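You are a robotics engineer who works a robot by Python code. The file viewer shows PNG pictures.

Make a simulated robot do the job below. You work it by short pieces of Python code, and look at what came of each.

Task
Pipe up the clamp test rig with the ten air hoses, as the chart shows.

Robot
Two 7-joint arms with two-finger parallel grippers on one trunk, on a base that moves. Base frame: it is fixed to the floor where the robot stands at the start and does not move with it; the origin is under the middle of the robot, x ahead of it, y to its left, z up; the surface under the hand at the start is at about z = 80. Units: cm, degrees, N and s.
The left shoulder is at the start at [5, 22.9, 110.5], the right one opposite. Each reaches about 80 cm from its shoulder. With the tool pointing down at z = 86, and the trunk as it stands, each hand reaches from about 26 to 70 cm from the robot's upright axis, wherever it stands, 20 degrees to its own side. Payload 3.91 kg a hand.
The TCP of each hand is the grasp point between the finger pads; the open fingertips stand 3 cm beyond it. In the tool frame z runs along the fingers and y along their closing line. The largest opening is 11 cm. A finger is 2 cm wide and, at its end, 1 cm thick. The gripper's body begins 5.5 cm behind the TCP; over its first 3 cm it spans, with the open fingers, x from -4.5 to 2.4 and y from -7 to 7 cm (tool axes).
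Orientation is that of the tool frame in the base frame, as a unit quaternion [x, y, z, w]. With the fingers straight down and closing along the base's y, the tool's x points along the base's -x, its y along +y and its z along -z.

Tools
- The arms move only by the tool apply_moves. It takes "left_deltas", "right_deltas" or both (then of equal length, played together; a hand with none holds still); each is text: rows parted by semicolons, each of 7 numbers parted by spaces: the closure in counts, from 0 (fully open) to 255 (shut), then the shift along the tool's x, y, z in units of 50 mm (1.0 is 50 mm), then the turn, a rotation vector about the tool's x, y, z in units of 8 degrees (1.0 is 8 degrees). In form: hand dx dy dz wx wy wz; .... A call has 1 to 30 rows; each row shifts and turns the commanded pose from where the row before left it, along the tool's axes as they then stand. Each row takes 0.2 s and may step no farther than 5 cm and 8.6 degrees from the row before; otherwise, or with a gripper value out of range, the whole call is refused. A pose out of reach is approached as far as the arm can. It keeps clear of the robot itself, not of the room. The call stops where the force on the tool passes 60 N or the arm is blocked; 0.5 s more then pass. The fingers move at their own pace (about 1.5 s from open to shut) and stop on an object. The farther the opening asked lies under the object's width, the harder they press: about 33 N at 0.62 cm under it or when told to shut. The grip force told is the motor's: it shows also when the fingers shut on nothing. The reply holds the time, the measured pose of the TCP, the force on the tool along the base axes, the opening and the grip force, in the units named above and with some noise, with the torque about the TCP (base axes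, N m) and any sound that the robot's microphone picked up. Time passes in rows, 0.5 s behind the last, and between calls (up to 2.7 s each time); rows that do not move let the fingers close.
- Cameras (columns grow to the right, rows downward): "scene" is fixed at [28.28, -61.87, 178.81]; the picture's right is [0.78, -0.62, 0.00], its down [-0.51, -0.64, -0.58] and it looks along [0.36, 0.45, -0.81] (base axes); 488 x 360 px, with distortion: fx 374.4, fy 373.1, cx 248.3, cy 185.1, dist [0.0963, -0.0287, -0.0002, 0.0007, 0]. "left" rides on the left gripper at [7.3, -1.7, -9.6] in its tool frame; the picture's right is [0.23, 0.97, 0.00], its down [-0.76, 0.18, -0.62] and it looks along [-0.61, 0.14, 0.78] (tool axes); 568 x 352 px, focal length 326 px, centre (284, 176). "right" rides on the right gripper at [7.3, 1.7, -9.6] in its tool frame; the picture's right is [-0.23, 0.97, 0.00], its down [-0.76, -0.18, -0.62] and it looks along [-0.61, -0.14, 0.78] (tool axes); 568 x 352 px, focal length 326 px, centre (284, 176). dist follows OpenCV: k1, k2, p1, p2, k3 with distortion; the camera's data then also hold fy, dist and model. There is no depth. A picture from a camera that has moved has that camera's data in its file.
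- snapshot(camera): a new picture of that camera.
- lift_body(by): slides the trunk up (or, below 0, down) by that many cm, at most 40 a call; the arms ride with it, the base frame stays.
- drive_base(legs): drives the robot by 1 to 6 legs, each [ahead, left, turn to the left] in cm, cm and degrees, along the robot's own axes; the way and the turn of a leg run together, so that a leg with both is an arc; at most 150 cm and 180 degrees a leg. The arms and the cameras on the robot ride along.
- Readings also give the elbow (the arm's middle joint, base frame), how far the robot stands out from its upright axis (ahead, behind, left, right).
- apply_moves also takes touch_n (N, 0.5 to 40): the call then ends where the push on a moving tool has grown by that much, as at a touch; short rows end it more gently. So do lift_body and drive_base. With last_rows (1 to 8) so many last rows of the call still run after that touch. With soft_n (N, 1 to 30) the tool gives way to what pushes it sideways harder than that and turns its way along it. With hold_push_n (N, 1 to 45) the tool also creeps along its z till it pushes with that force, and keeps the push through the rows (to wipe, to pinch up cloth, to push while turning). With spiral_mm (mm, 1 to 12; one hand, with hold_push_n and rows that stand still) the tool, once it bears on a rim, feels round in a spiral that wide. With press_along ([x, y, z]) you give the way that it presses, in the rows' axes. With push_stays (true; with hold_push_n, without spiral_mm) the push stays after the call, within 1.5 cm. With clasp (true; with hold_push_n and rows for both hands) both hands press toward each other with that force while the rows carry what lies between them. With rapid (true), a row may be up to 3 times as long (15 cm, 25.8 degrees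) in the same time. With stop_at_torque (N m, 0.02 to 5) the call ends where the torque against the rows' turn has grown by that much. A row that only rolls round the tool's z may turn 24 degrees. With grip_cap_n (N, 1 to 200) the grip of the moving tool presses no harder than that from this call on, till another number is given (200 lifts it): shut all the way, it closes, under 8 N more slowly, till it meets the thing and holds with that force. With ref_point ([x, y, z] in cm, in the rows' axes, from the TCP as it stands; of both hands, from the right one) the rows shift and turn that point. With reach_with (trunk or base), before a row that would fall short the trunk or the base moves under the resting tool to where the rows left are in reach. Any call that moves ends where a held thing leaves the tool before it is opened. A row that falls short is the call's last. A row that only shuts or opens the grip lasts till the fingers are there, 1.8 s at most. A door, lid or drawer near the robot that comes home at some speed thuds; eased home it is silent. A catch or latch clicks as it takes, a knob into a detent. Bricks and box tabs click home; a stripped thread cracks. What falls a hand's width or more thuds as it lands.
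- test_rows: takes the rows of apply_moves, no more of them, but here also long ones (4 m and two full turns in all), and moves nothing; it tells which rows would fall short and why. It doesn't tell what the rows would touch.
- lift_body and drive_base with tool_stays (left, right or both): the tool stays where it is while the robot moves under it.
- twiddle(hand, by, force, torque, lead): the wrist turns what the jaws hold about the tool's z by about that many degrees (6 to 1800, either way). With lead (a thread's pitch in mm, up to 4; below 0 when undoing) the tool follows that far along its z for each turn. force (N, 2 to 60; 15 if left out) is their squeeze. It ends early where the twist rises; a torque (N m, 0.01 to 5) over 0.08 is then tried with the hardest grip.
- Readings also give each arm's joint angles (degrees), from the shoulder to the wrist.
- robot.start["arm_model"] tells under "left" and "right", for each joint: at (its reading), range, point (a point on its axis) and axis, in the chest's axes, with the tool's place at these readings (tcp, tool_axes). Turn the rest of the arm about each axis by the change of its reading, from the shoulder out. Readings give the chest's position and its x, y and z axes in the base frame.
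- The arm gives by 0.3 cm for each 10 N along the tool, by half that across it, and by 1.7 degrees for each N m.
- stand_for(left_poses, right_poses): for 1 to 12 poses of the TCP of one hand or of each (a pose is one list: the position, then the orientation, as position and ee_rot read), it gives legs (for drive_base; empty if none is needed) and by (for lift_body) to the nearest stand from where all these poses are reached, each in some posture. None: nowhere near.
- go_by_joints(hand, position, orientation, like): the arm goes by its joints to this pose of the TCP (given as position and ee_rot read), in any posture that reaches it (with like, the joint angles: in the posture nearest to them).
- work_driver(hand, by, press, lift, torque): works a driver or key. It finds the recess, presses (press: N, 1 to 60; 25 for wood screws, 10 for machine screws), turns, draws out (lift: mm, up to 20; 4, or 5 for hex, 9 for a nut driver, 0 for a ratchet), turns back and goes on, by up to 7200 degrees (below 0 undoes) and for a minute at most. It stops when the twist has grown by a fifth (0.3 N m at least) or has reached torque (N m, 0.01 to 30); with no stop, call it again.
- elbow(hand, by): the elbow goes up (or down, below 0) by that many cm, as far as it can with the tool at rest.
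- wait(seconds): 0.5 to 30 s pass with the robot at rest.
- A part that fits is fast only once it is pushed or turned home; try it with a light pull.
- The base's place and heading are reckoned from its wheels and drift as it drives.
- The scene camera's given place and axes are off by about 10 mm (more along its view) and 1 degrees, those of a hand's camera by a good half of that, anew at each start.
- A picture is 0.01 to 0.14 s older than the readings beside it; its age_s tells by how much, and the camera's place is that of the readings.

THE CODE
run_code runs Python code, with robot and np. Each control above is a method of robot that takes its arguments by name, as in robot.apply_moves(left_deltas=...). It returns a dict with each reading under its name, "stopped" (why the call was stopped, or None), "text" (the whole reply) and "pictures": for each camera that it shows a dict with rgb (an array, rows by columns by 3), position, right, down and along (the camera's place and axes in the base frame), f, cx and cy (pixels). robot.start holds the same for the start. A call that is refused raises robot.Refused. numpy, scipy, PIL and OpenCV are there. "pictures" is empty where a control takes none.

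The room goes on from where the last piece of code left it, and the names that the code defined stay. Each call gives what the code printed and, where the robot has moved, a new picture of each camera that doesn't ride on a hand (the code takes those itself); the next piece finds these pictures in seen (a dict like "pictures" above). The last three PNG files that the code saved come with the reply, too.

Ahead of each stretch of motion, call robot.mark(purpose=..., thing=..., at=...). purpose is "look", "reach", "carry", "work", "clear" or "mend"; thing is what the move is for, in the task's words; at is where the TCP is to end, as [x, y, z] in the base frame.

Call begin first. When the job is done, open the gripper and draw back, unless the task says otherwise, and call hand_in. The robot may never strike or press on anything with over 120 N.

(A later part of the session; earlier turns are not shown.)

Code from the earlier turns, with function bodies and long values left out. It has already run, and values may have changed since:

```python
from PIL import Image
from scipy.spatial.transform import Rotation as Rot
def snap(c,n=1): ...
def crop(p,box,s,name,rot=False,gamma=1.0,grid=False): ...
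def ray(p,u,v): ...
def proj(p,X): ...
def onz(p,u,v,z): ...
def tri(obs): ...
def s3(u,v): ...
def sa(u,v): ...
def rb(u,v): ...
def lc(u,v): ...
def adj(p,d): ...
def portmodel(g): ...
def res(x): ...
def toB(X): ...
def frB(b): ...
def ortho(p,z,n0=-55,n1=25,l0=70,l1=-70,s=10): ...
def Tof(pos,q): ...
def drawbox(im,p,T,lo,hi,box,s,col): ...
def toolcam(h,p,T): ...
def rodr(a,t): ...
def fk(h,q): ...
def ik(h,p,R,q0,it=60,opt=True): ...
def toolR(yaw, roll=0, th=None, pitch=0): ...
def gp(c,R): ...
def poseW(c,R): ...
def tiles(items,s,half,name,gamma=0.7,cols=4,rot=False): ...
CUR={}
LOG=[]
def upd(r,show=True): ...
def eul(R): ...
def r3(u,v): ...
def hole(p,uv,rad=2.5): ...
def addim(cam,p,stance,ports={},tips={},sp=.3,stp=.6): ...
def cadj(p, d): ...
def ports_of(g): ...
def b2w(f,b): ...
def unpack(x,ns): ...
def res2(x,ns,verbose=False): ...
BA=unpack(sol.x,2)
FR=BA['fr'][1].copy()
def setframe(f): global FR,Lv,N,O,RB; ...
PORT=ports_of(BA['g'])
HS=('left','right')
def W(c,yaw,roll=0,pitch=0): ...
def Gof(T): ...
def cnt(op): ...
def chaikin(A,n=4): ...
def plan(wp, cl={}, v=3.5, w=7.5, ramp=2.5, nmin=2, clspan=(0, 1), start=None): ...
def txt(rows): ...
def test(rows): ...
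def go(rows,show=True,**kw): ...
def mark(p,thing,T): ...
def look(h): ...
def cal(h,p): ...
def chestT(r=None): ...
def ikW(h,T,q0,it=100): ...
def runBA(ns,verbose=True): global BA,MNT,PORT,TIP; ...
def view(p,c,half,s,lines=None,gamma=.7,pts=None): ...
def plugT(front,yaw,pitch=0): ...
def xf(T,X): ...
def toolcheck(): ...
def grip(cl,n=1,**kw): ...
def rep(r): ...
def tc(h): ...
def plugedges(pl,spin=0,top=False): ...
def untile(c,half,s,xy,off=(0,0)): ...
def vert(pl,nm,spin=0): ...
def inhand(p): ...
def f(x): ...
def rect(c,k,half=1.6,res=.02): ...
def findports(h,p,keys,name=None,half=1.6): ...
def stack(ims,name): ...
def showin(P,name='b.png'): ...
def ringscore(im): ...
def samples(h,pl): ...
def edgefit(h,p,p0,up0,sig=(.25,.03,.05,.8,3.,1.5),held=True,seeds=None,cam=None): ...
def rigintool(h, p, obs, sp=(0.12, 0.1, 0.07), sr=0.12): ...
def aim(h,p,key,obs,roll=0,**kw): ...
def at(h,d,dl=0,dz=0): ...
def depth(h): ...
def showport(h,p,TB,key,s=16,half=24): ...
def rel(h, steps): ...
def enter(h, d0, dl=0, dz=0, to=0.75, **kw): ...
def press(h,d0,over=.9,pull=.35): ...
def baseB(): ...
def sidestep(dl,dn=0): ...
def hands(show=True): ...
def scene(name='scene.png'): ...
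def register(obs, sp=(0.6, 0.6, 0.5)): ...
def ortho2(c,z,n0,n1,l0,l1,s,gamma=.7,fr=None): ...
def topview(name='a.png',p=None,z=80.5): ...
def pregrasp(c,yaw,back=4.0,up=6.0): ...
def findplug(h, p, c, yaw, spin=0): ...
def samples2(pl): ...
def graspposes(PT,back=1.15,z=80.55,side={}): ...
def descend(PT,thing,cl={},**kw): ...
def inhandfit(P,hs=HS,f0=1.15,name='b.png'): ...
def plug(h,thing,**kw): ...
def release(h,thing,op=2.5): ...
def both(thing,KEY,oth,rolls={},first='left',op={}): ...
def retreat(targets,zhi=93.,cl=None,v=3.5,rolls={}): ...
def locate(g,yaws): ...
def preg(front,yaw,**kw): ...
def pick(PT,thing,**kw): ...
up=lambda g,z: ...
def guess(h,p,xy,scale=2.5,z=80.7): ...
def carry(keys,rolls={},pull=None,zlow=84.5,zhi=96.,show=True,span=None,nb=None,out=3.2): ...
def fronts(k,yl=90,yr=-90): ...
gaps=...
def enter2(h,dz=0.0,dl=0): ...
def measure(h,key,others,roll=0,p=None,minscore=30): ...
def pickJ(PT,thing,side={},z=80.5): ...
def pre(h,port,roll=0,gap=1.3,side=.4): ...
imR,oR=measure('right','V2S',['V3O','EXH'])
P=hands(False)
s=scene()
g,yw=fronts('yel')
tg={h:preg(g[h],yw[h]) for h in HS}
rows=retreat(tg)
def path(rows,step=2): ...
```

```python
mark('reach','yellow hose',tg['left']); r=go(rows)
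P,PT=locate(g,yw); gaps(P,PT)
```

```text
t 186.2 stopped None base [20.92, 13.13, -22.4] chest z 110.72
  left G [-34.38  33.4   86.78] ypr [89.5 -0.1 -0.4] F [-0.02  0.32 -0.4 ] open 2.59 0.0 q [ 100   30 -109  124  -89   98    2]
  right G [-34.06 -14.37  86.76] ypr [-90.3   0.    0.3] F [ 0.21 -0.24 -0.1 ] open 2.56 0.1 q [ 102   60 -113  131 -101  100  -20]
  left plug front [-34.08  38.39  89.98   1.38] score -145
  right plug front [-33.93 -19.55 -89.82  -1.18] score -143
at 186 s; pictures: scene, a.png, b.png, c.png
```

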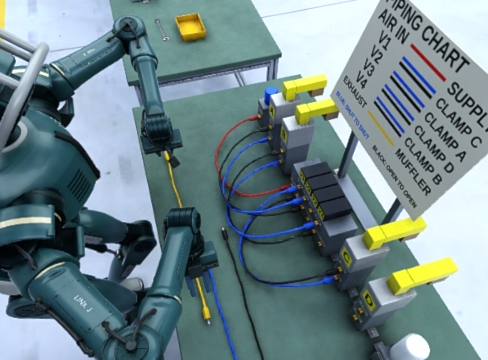

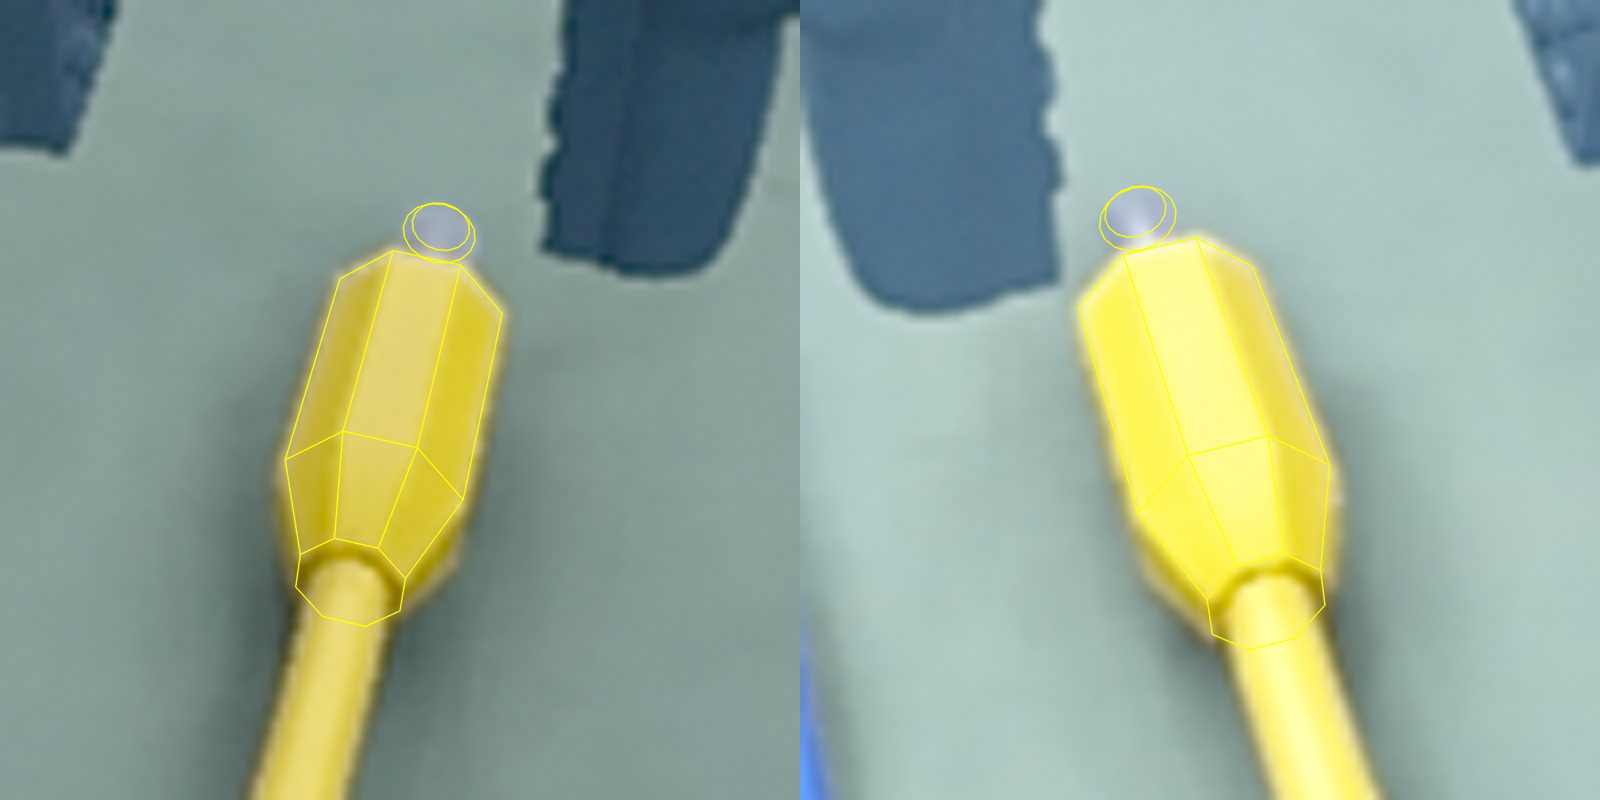

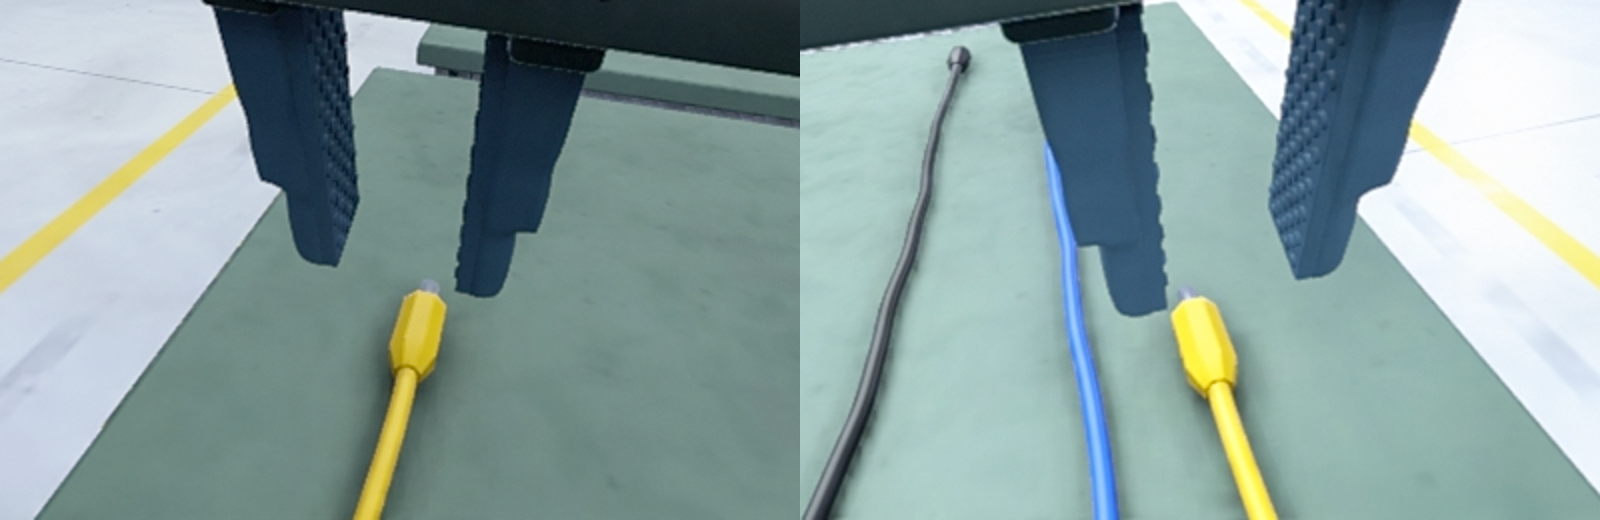

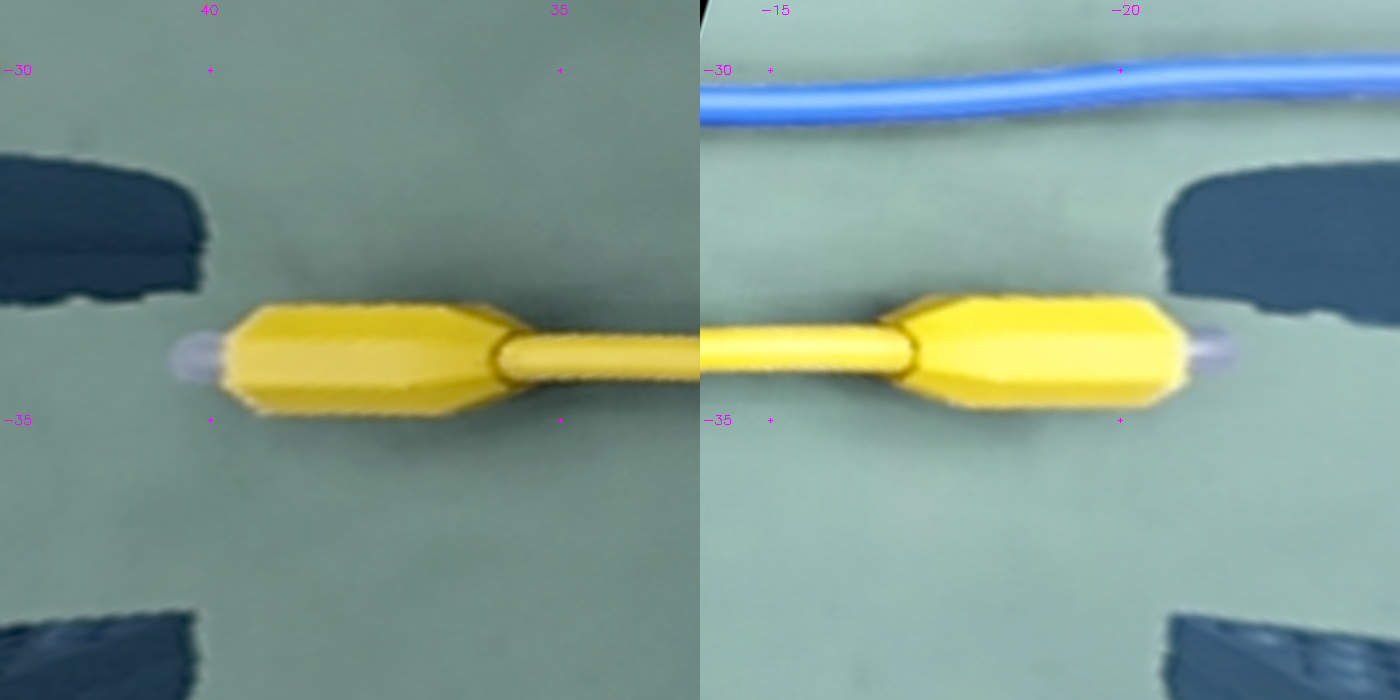

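```python
ok=pickJ(PT,'yellow hose'); print(ok)
```

```text
rows 7 every row is in reach
t 187.9 stopped None base [20.92, 13.13, -22.4] chest z 110.73
  left G [-34.24  37.52  80.62] ypr [90.1  0.3  0.3] F [0.37 0.69 1.5 ] open 2.59 0.1 q [  94   36 -116  124 -101   93    0]
  right G [-33.95 -18.24  80.62] ypr [-89.9   0.1   0.3] F [0.35 0.47 0.  ] open 2.54 0.0 q [  95   66 -118  127 -114   92  -25]
t 188.7 stopped None base [20.92, 13.14, -22.4] chest z 110.72
  left G [-34.26  37.47  80.81] ypr [90.1  0.3 -0. ] F [-2.19 -0.45  3.3 ] open 1.36 32.9 q [  94   36 -116  124 -101   93    0]
  right G [-33.98 -18.24  80.62] ypr [-89.9   0.1   0.3] F [ 0.53  1.62 -0.7 ] open 1.38 33.5 q [  95   66 -118  127 -114   92  -25]
  left in hand [ 0.98 -0.    0.08  0.48  0.11 -1.15] -159
  right in hand [ 1.25 -0.01  0.07 -0.12  0.98  0.89] -114
True
at 189 s; pictures: scene, b.png
```

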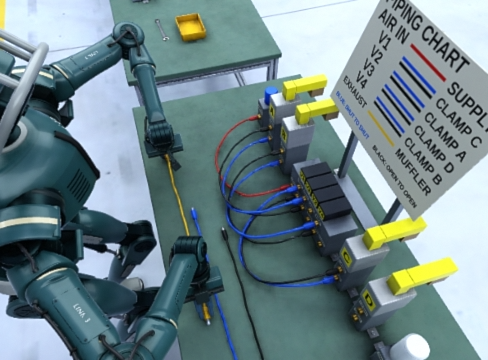

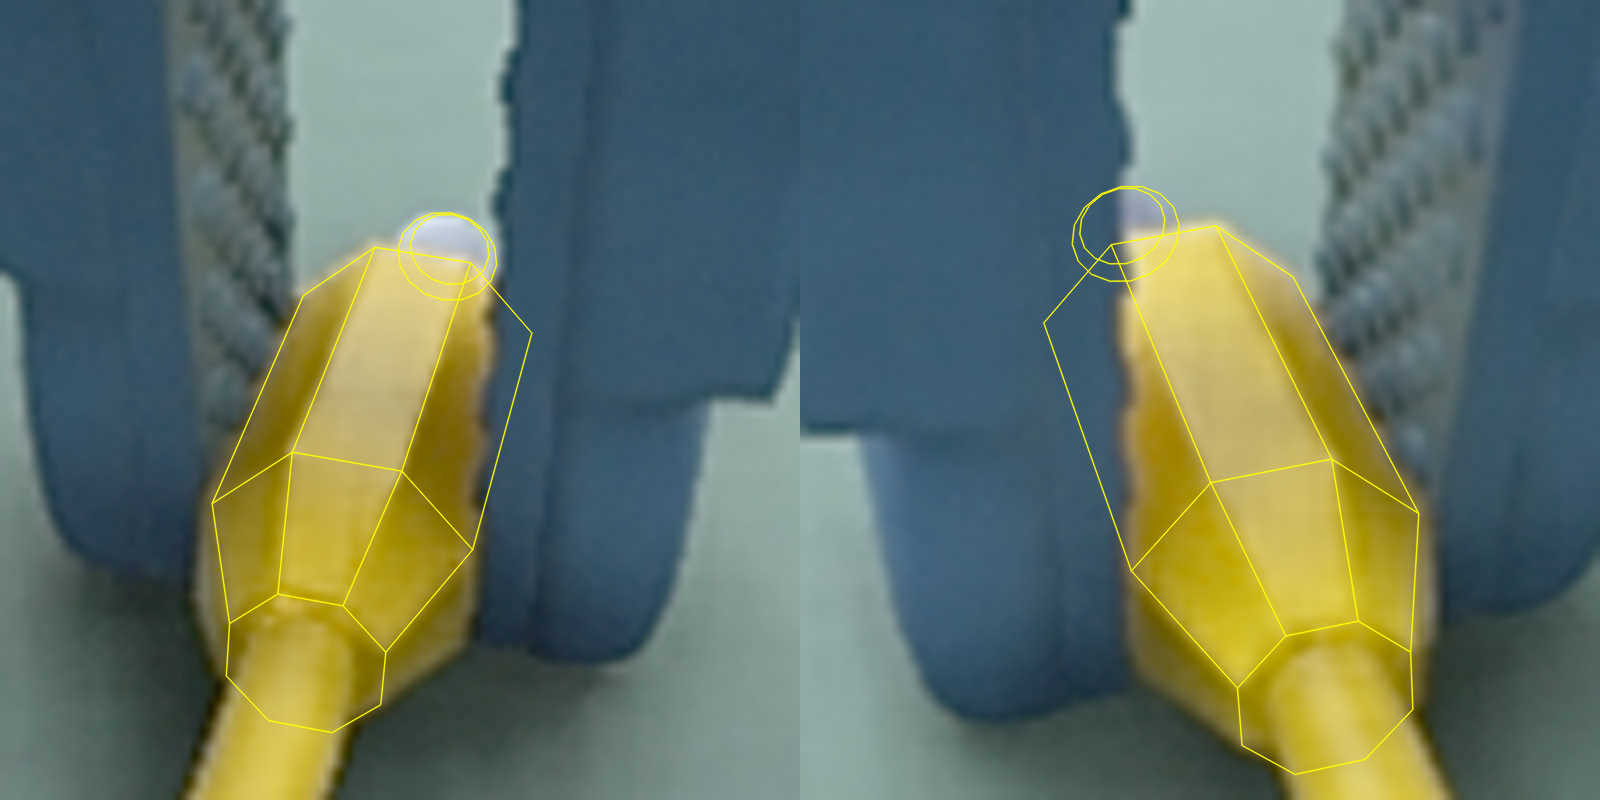

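```python
KEY={'left':'EXH','right':'MUF'}; ROLL={}
g0={h:Gof(CUR[h]) for h in HS}; mid0=(g0['left'][1]+g0['right'][1])/2; s0=(g0['left'][1]-g0['right'][1])/2; S0=s0
wp={}
for h in HS:
    sg=1 if h=='left' else -1; y0=eul(CUR[h][:3,:3])[0]
    wp[h]=[W((g0[h][0],mid0+sg*(s0-.2),84.5),y0),W((g0[h][0]+2.5,mid0+1+sg*(s0-1.5),92),sg*78)]
rows,ps=plan(wp,v=3.5); path(rows,1)
if test(rows):
    mark('carry','yellow hose',pre('left','EXH')); r=go(rows)
    if not r['stopped']:
        r=sidestep(-38); print(baseB())
P=hands(False); Image.fromarray(np.hstack([P[h]['rgb'] for h in HS])).save('b.png')
```

```text
0  l [-34.3  37.4  81.4] [90. -0.] 255 r [-34.  -18.2  81.3] [-90.   0.] 255
1  l [-34.2  37.3  83.4] [90. -0.] 255 r [-33.9 -18.1  83.3] [-90.   0.] 255
2  l [-33.6  37.2  86.5] [87. -0.] 255 r [-33.3 -17.4  86.5] [-86.   0.] 255
3  l [-32.6  37.1  89.6] [82. -0.] 255 r [-32.3 -16.5  89.6] [-82.   0.] 255
4  l [-32.   37.   91.4] [79. -0.] 255 r [-31.7 -15.9  91.4] [-79.  -0.] 255
5  l [-31.8  37.   92. ] [78. -0.] 255 r [-31.5 -15.7  92. ] [-78.  -0.] 255
rows 6 every row is in reach
t 190.5 stopped None base [20.92, 13.13, -22.4] chest z 110.77
  left G [-31.68  36.98  91.86] ypr [77.9 -0.2  0.5] F [ 0.5  -0.44 -1.3 ] open 1.36 33.8 q [ 108   38 -107  126  -89  100  -17]
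  right G [-31.58 -15.61  92.18] ypr [-77.6   0.2   0.2] F [ 0.39 -0.17  0.1 ] open 1.38 32.6 q [ 109   64 -108  130 -100  103  -39]
t 194.2 stopped None base [6.52, -23.01, -22.6] chest z 110.84
  left G [-31.49  -2.3   91.85] ypr [77.5 -0.2  0.3] F [-0.11 -0.8  -0.6 ] open 1.36 32.8 q [ 108   38 -107  126  -89  100  -17]
  right G [-31.82 -54.94  92.08] ypr [-77.9  -0.1   0. ] F [ 0.08 -0.72  0.7 ] open 1.38 33.1 q [ 109   64 -108  130 -100  103  -39]
[-67.38 -21.93  -0.58]
at 194 s; pictures: scene, b.png
```

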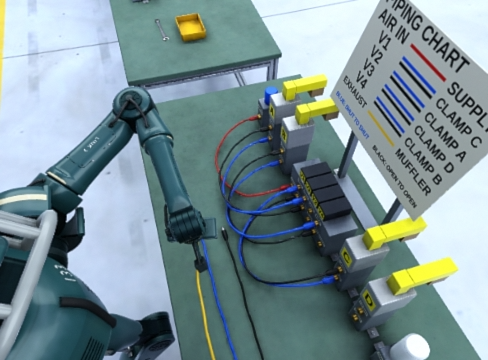

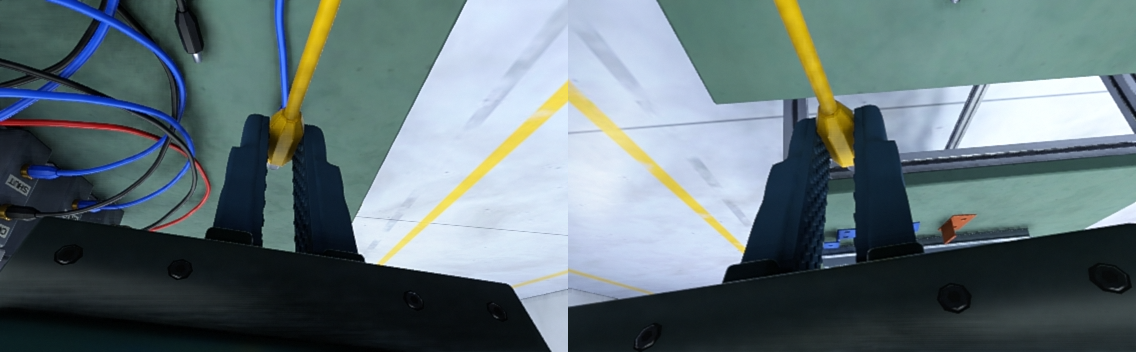

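```python
c=cal('left',P['left']); E=[]
t=np.linspace(0,2*np.pi,21)
for k in ('B_S','B_O','A_S','A_O','SUP'):
    q=b2w(FR,PORT[k]+np.c_[0*t,.9*np.cos(t),.9*np.sin(t)]); E+=[(q[i],q[i+1]) for i in range(20)]
Image.fromarray(view(P['left'],np.array([60,190]),60,8,proj(c,np.array(E)),gamma=.5)).save('a.png')
def carry2(keys,rolls={},zhi=96.,gap=1.3,out=3.2):
    wp={}; g0={h:Gof(CUR[h]) for h in HS}; T1={h:pre(h,keys[h],rolls.get(h,0),gap=gap,side=.4 if h=='left' else .62) for h in HS}; g1={h:Gof(T1[h]) for h in HS}
    mid0=(g0['left'][1]+g0['right'][1])/2; mid1=(g1['left'][1]+g1['right'][1])/2; s0=(g0['left'][1]-g0['right'][1])/2+1.5; s1=(g1['left'][1]-g1['right'][1])/2
    for h in HS:
        sg=1 if h=='left' else -1; ro=rolls.get(h,0); o=sg*out if ro else 0; L=lambda fm,s: mid0+(mid1-mid0)*fm+sg*s; nm=(g0[h][0]-7)/2
        wp[h]=[W((nm,L(.6,(s0+s1)/2-.5)+o*.4,zhi+1),sg*42,ro*.3),W((-8.5,L(1,s1)+o,max(zhi-1,g1[h][2]+4)),sg*4,ro*.9),W((g1[h][0]-1.5,g1[h][1]+o,g1[h][2]+.6),0,ro),T1[h]]
    return plan(wp,v=3.5)[0],T1
rows,T1=carry2(KEY,gap=2.0); path(rows); test(rows)
```

```text
0  l [-31.   -2.5  92.1] [76.  0.] 255 r [-31.3 -54.7  92.3] [-76.   0.] 255
2  l [-26.9  -3.7  93.8] [64.  0.] 255 r [-27.2 -52.4  93.9] [-65.   0.] 255
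4  l [-21.9  -5.3  95.6] [49.  0.] 255 r [-22.1 -49.6  95.6] [-50.   0.] 255
6  l [-17.3  -7.1  96.3] [35.  0.] 255 r [-17.4 -46.9  96.3] [-35.   0.] 255
8  l [-13.   -8.9  95.8] [20. -0.] 255 r [-13.  -44.2  95.8] [-20.   0.] 255
10  l [ -8.5 -10.6  92.9] [ 5. -0.] 255 r [ -8.6 -41.8  92.9] [-5.  0.] 255
12  l [ -6.1 -10.9  86.4] [ 1. -0.] 255 r [ -6.3 -41.4  86.4] [-1.  0.] 255
14  l [ -4.4 -10.9  84.4] [-0. -0.] 255 r [ -4.6 -41.4  84.4] [0. 0.] 255
rows 15 every row is in reach
at 194 s; pictures: scene, a.png
```

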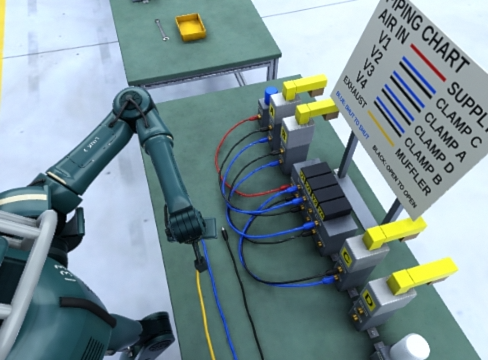

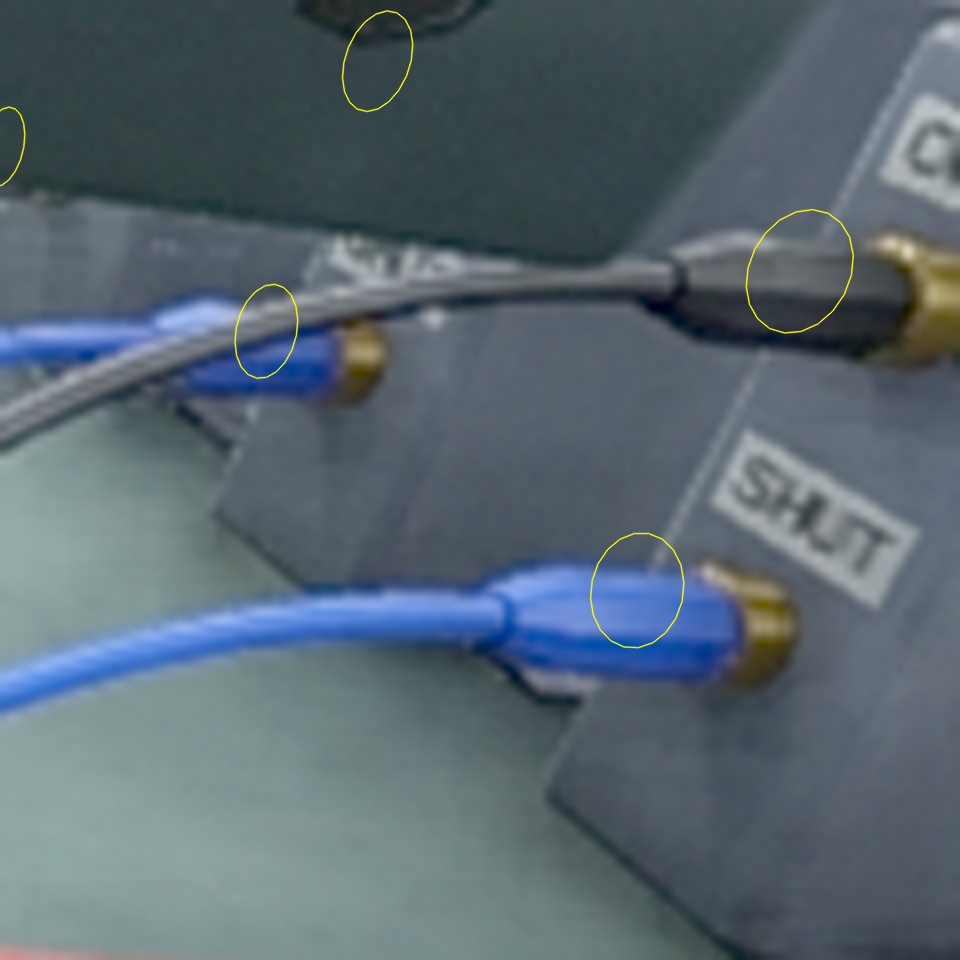

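```python
ps_=look('scene'); Image.fromarray(ortho2(cal('scene',ps_),80.7,-30,-18,10,-4,70,fr=BA['fr'][0])).save('a.png')
Image.fromarray(ortho2(cal('left',P['left']),80.7,-30,-18,10,-4,70)).save('b.png')
```

```text
at 194 s; pictures: a.png, b.png
```

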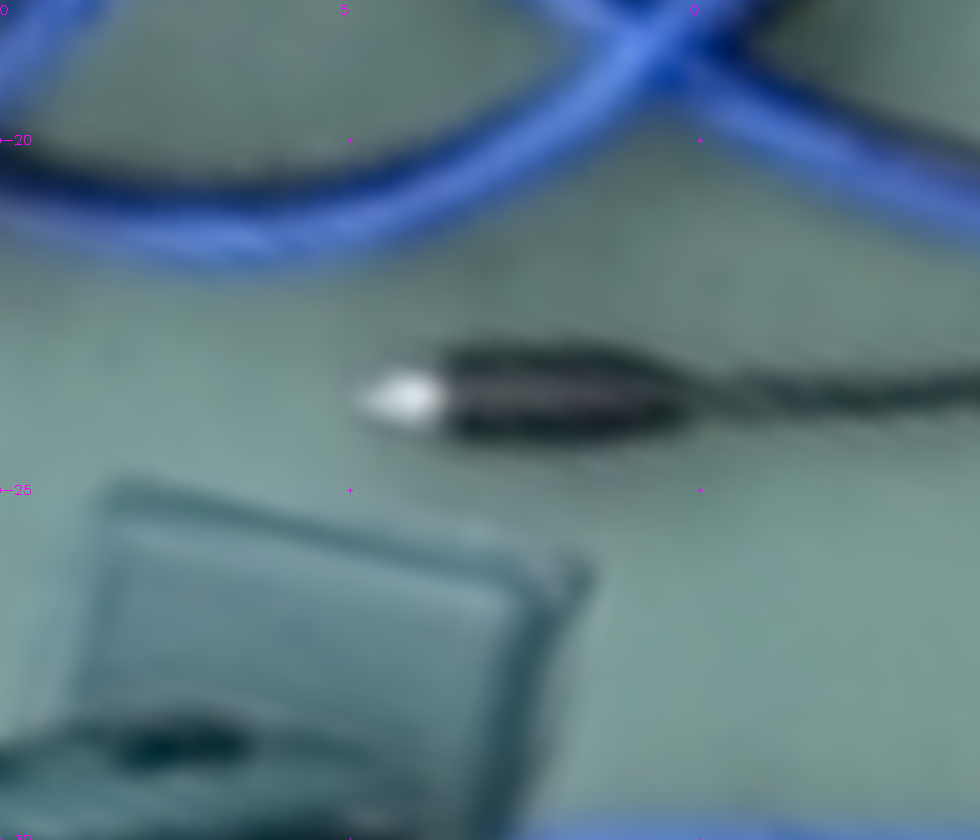

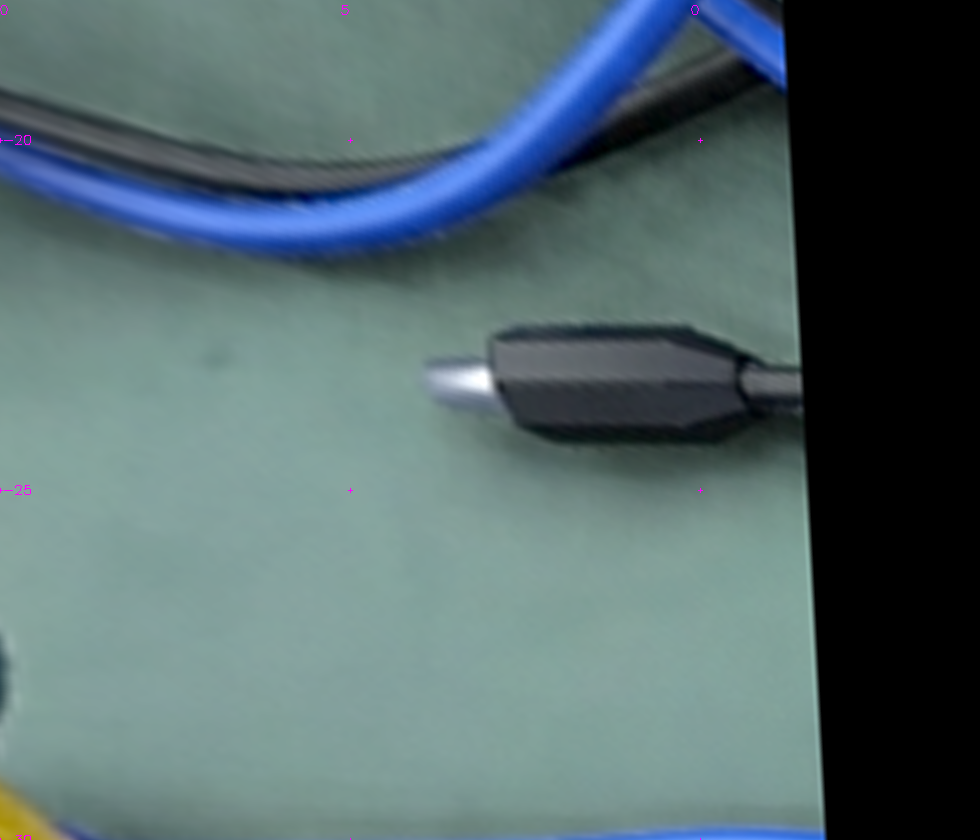

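```python
def unview(c,half,s,xy): 
    u0,v0=int(round(c[0]))-half,int(round(c[1]))-half; n=2*half*s
    return np.array([u0+(n-xy[0])/s-.5,v0+(n-xy[1])/s-.5])
c=cal('left',P['left'])
o={k:unview([60,190],60,8,xy) for k,xy in {'B_S':(722,624),'B_O':(890,297),'A_S':(330,361)}.items()}
PORT['tmp']=np.array([-23.48,4.8,80.7]); o['tmp']=proj(c,b2w(FR,np.array([-23.42,3.93,80.7])))
register([('left',P['left'],o)],sp=(1.,1.,.7)); del PORT['tmp']
upd(LOG[-1],False)
print({h:Gof(CUR[h]) for h in HS})
E=[]
for k in ('B_S','B_O','A_S'):
    q=b2w(FR,PORT[k]+np.c_[0*t,.9*np.cos(t),.9*np.sin(t)]); E+=[(q[i],q[i+1]) for i in range(20)]
Image.fromarray(view(P['left'],np.array([60,190]),60,8,proj(c,np.array(E)),gamma=.5)).save('a.png')
```

```text
frame shift [-0.49 -0.13 -0.9   0.    0.   -0.14] res [ 0.6 -0.4 -0.1 -0.3 -0.1  0.7 -0.1  0. ] base [-66.97 -21.62   0.32]
{'left': array([-31.4 ,  -1.43,  91.85]), 'right': array([-30.9 , -54.06,  92.08])}
at 194 s; pictures: a.png
```

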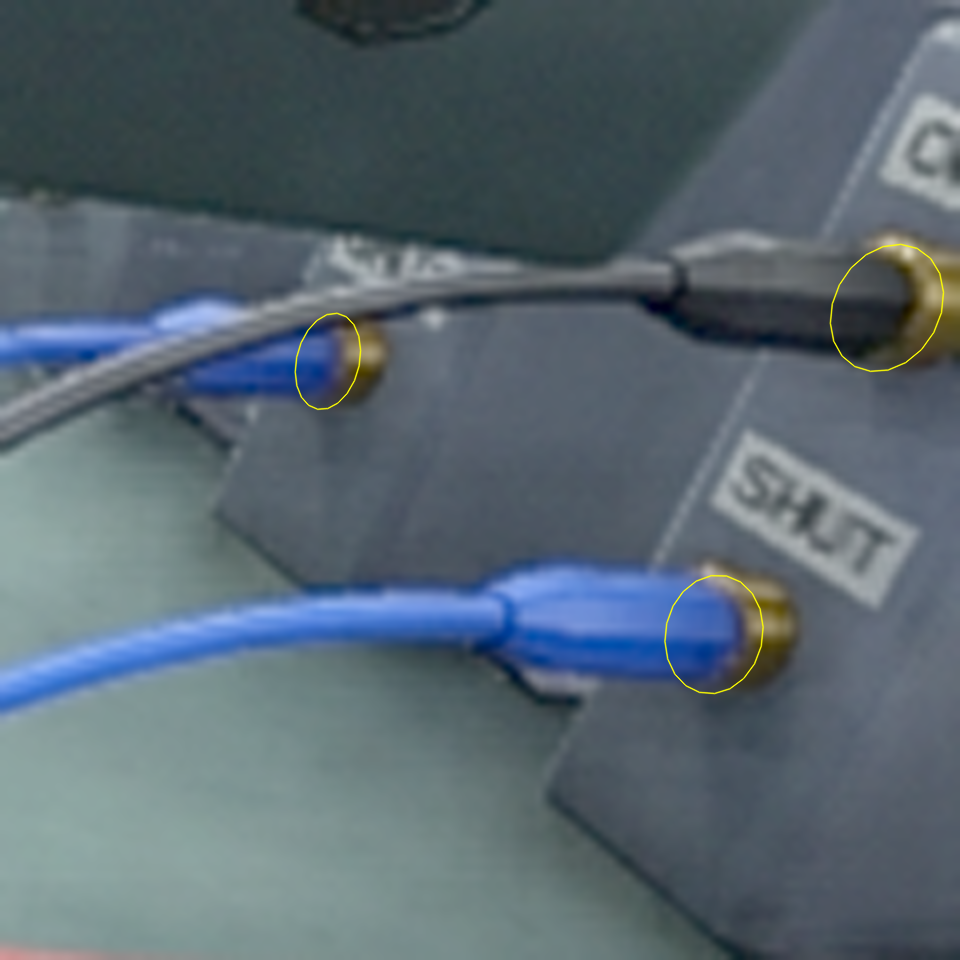

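```python
rows,T1=carry2(KEY,gap=1.6)
if test(rows):
    mark('carry','yellow hose',T1['left']); r=go(rows)
    P=hands(False); Image.fromarray(np.hstack([P[h]['rgb'][::-1,::-1] for h in HS])).save('b.png')
    oL,iL=findports('left',P['left'],['EXH','V3O','V3S']); oR,iR=findports('right',P['right'],['MUF','D_S','D_O']); stack([iL,iR],'a.png')
```

```text
rows 16 every row is in reach
t 197.8 stopped None base [6.53, -22.98, -22.6] chest z 110.87
  left G [ -3.91 -10.87  84.38] ypr [ 0.  -0.1  0.1] F [ 0.28  0.12 -0.8 ] open 1.36 32.9 q [  91   21 -105   73 -105   62 -122]
  right G [ -4.2  -41.36  84.42] ypr [-0.3 -0.1 -0.3] F [-0.2 -0.3  0. ] open 1.38 32.5 q [  91   35 -104   79 -105   61 -128]
  left EXH offset l,z [-0.02  0.08] score 64
  left V3O offset l,z [0.   0.04] score 81
  left V3S offset l,z [-0.12  0.96] score 8
  right MUF offset l,z [0.06 0.16] score 42
  right D_S offset l,z [-0.1  0.1] score 107
  right D_O offset l,z [-0.92  1.  ] score 17
at 198 s; pictures: scene, b.png, a.png
```

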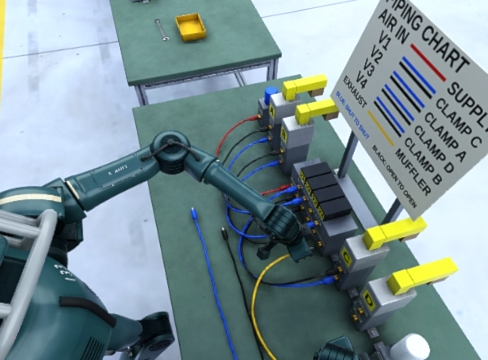

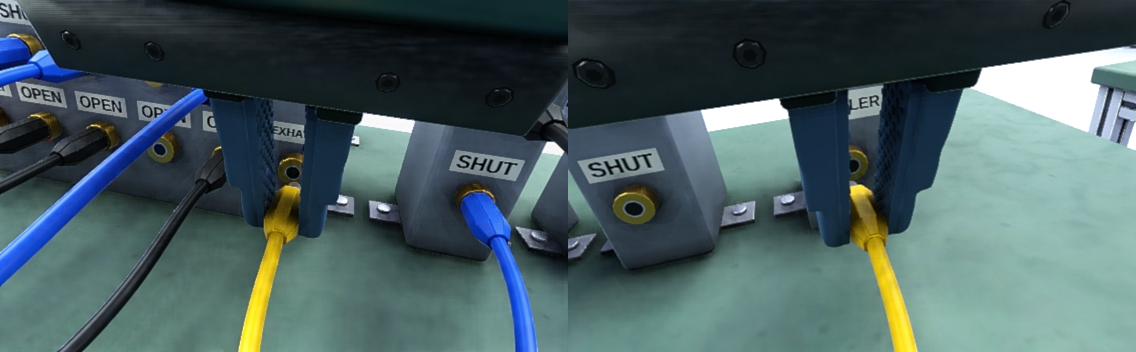

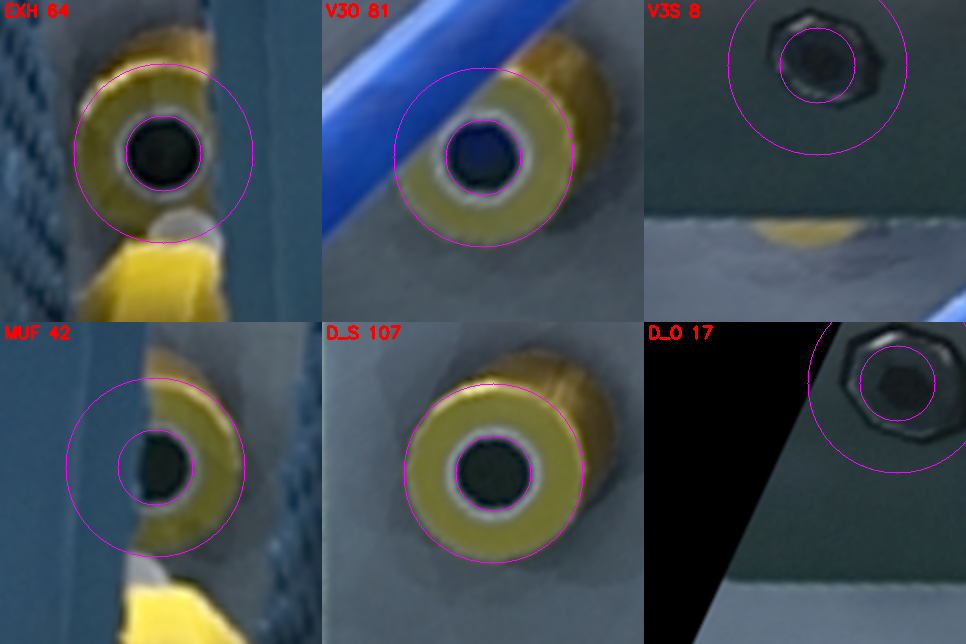

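```python
register([('left',P['left'],{k:oL[k] for k in('EXH','V3O')}),('right',P['right'],{k:oR[k] for k in('MUF','D_S')})])
ok=both('yellow hose',KEY,{'left':['V3O'],'right':['D_S']},{},op={'left':2.3,'right':2.5}); print(ok)
```

```text
frame shift [-0.06 -0.5   0.42  0.    0.01 -0.05 -0.   -0.   -0.  ] res [ 0.1 -0.1 -0.1  0.  -0.  -0.2  0.   0.2] base [-67.11 -21.1   -0.09]
  left EXH offset l,z [-0.02  0.04] score 62
  left V3O offset l,z [0.   0.04] score 79
  left fit [ 0.02  0.03 -0.03  0.06 -0.02 -0.  ] res px [ 0.1 -0.  -0.1 -0. ]
  left EXH tip from port (n,l,z) [-1.66 -0.41  0.1 ] axis [ 1.  0. -0.]
t 200.0 stopped None base [6.53, -22.98, -22.6] chest z 110.87
  left G [ -1.71 -10.38  84.38] ypr [0.2 0.2 0.2] F [-3.85  0.68  2.2 ] open 1.36 33.2 q [  90   18 -104   66 -104   62 -126]
  right G [ -4.51 -41.37  84.47] ypr [-0.8 -0.1 -0.2] F [0.29 0.34 0.7 ] open 1.38 32.6 q [  91   35 -104   79 -105   61 -128]
  depth [0.6  0.07 0.11]
t 202.2 stopped None base [6.55, -22.99, -22.6] chest z 110.86
  left G [ -1.11 -10.35  84.22] ypr [0.  1.1 0.3] F [ 9.52 -2.33 -0.4 ] open 1.36 33.4 q [  90   18 -104   65 -104   61 -126]
  right G [ -4.61 -41.39  84.21] ypr [-0.8 -0.2 -0.3] F [-0.24 -0.21  0.1 ] open 1.38 33.0 q [  91   35 -104   79 -105   61 -128]
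   ['heard: snap']
  depth [ 1.2   0.09 -0.01] latched True
  right MUF offset l,z [0. 0.] score 44
  right D_S offset l,z [ 0.   -0.02] score 106
  right fit [-0.    0.    0.01  0.    0.    0.07] res px [-0. -0.  0.  0.]
  right MUF tip from port (n,l,z) [-1.95  0.6   0.01] axis [ 1.   -0.01  0.01]
t 205.8 stopped None base [6.53, -22.98, -22.6] chest z 110.88
  left G [ -1.13 -10.34  84.24] ypr [0.1 1.1 0.3] F [ 0.65  0.27 -0.2 ] open 2.25 0.1 q [  90   18 -104   65 -104   61 -127]
  right G [ -1.99 -42.08  84.41] ypr [0.4 0.1 0.4] F [-3.54  0.7   0.1 ] open 1.38 33.2 q [  90   32 -103   71 -103   60 -135]
  depth [ 0.54 -0.05  0.01]
t 208.1 stopped None base [6.55, -22.99, -22.6] chest z 110.82
  left G [ -1.   -10.5   84.36] ypr [0.1 1.1 0.3] F [-0.13  0.05  0.6 ] open 2.25 0.0 q [  90   18 -104   65 -104   61 -127]
  right G [ -1.25 -41.98  84.34] ypr [0.2 0.8 0.3] F [ 9.83  1.37 -2.2 ] open 1.38 33.1 q [  90   31 -103   70 -103   59 -136]
   ['heard: snap']
  depth [ 1.27  0.04 -0.02] latched True
True
at 210 s; pictures: scene, a.png, b.png
```

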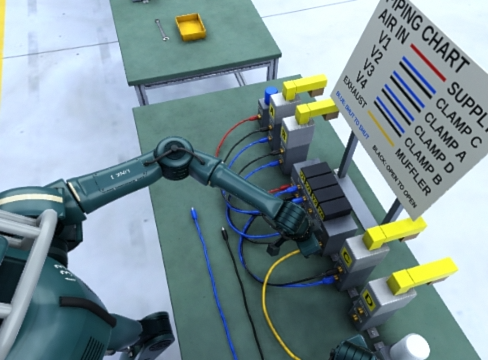

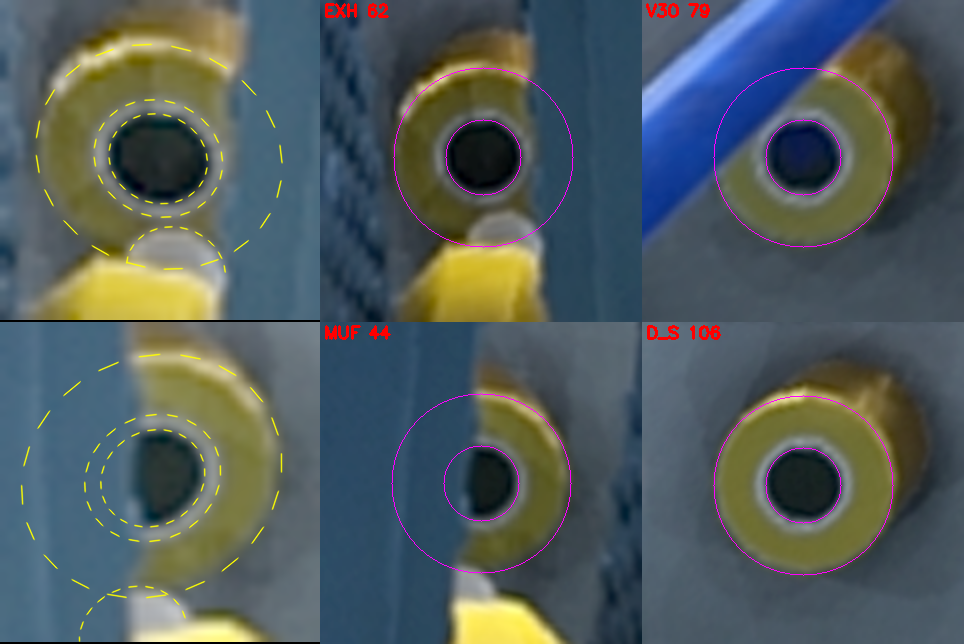

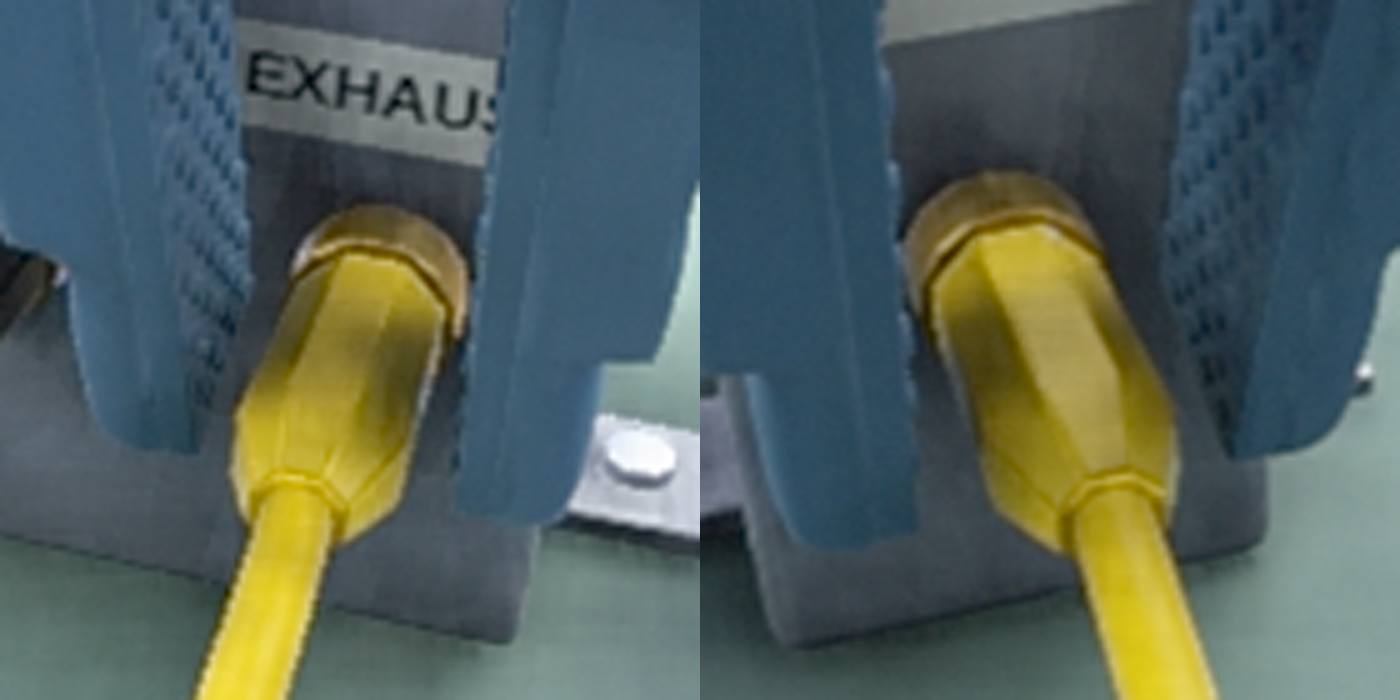

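```python
topview('a.png')
g={'left':(-23.45,3.5),'right':(-23.1,-54.4)}; yw={'left':90,'right':-90}
tg={h:preg(g[h],yw[h]) for h in HS}; rows=retreat(tg,zhi=94.); path(rows,1); test(rows)
```

```text
0  l [ -1.4 -10.4  85. ] [0. 0.] 202 r [ -1.5 -41.9  85. ] [0. 0.] 197
1  l [ -2.1 -10.4  86.9] [0. 0.] 202 r [ -2.2 -42.   86.9] [-0.  0.] 197
2  l [ -4.1 -10.   89.7] [4. 0.] 202 r [ -4.1 -42.3  89.7] [-4.  0.] 197
3  l [-6.5 -9.3 91.9] [11.  0.] 202 r [ -6.5 -42.8  91.8] [-11.   0.] 197
4  l [-8.6 -8.6 92.9] [18.  0.] 202 r [ -8.5 -43.4  92.9] [-18.   0.] 197
5  l [-10.4  -7.8  93.3] [26.  0.] 201 r [-10.3 -44.1  93.3] [-26.   0.] 197
6  l [-12.1  -7.1  93.4] [33.  0.] 200 r [-12.  -44.7  93.4] [-33.   0.] 197
7  l [-13.7  -6.3  93.4] [40.  0.] 200 r [-13.6 -45.3  93.4] [-40.   0.] 196
8  l [-15.3  -5.6  93.2] [48.  0.] 199 r [-15.1 -46.   93.2] [-48.   0.] 196
9  l [-16.9  -4.8  92.9] [55.  0.] 198 r [-16.6 -46.6  92.9] [-55.   0.] 196
10  l [-18.4  -4.1  92.4] [62.  0.] 197 r [-18.1 -47.2  92.4] [-62.   0.] 196
11  l [-19.9  -3.4  91.7] [70.  0.] 197 r [-19.6 -47.8  91.7] [-70.   0.] 196
12  l [-21.3  -2.7  90.5] [77.  0.] 196 r [-21.  -48.4  90.5] [-77.   0.] 195
13  l [-22.5  -2.1  88.5] [84.  0.] 195 r [-22.2 -48.8  88.5] [-84.   0.] 195
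14  l [-23.2  -1.8  87.1] [89.  0.] 195 r [-22.9 -49.1  87.1] [-89.   0.] 195
15  l [-23.5  -1.7  86.6] [90. -0.] 195 r [-23.1 -49.2  86.7] [-90.  -0.] 195
rows 16 every row is in reach
at 210 s; pictures: scene, a.png
```

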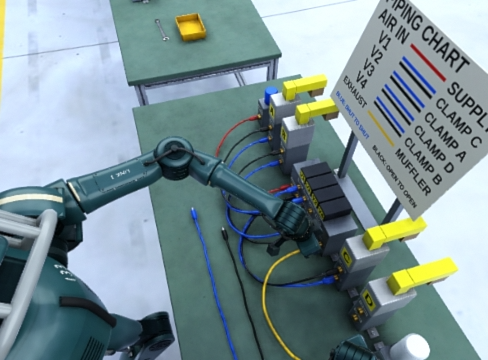

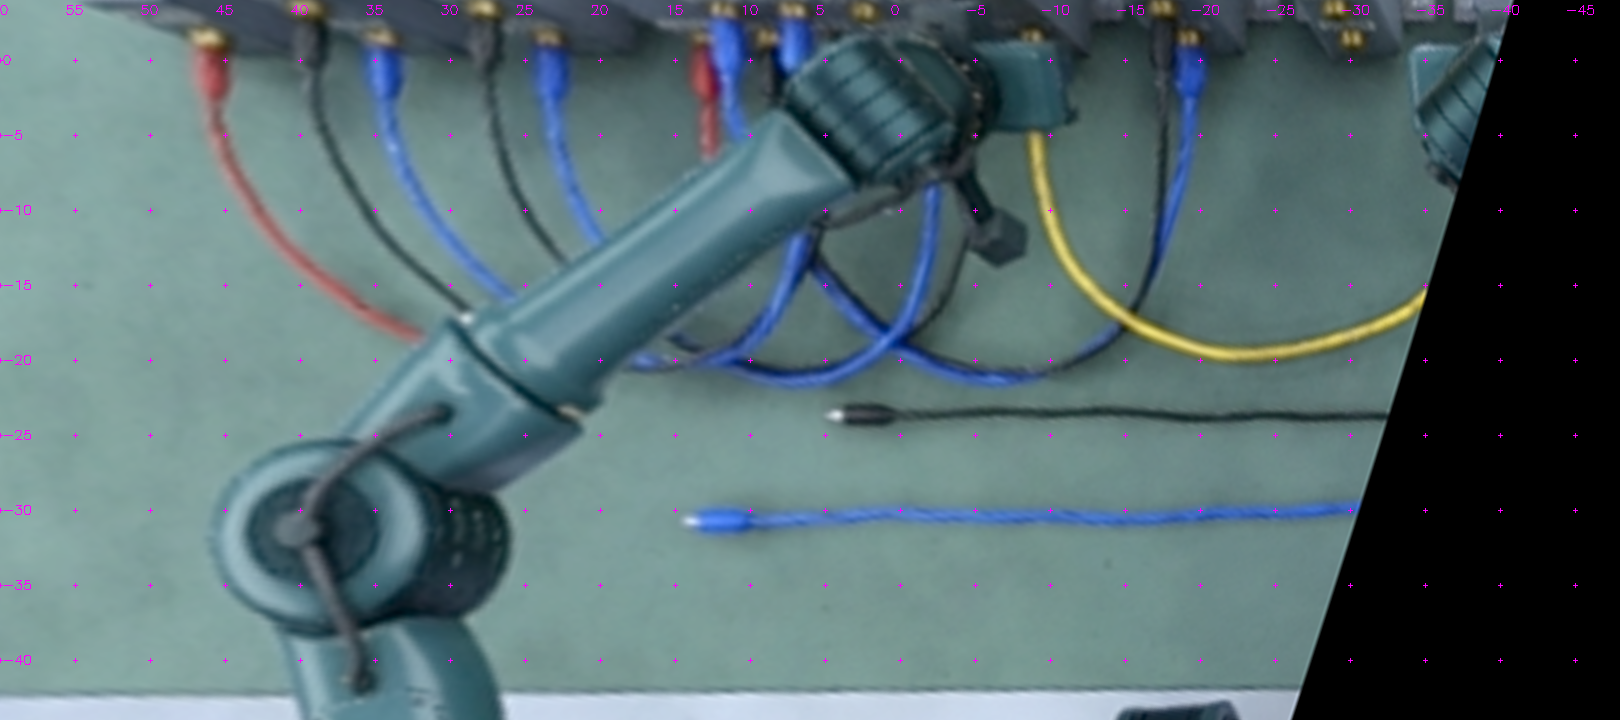

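```python
mark('reach','black hose',tg['left']); r=go(rows)
P,PT=locate(g,yw); gaps(P,PT)
```

```text
t 213.3 stopped None base [6.53, -22.98, -22.6] chest z 110.86
  left G [-23.78  -1.5   86.87] ypr [89.9  0.2 -0.9] F [-0.25  0.33  0.5 ] open 2.52 0.1 q [  98   31 -108  104  -93   98  -19]
  right G [-23.48 -49.35  86.97] ypr [-90.1   0.2   1. ] F [-0.15 -0.17  0.2 ] open 2.55 0.1 q [  98   45 -107  107  -99   99  -29]
  left plug front [-23.38   3.21  89.75   0.86] score -144
  right plug front [-23.03 -54.47 -89.97  -0.9 ] score -149
at 213 s; pictures: scene, a.png, b.png, c.png
```

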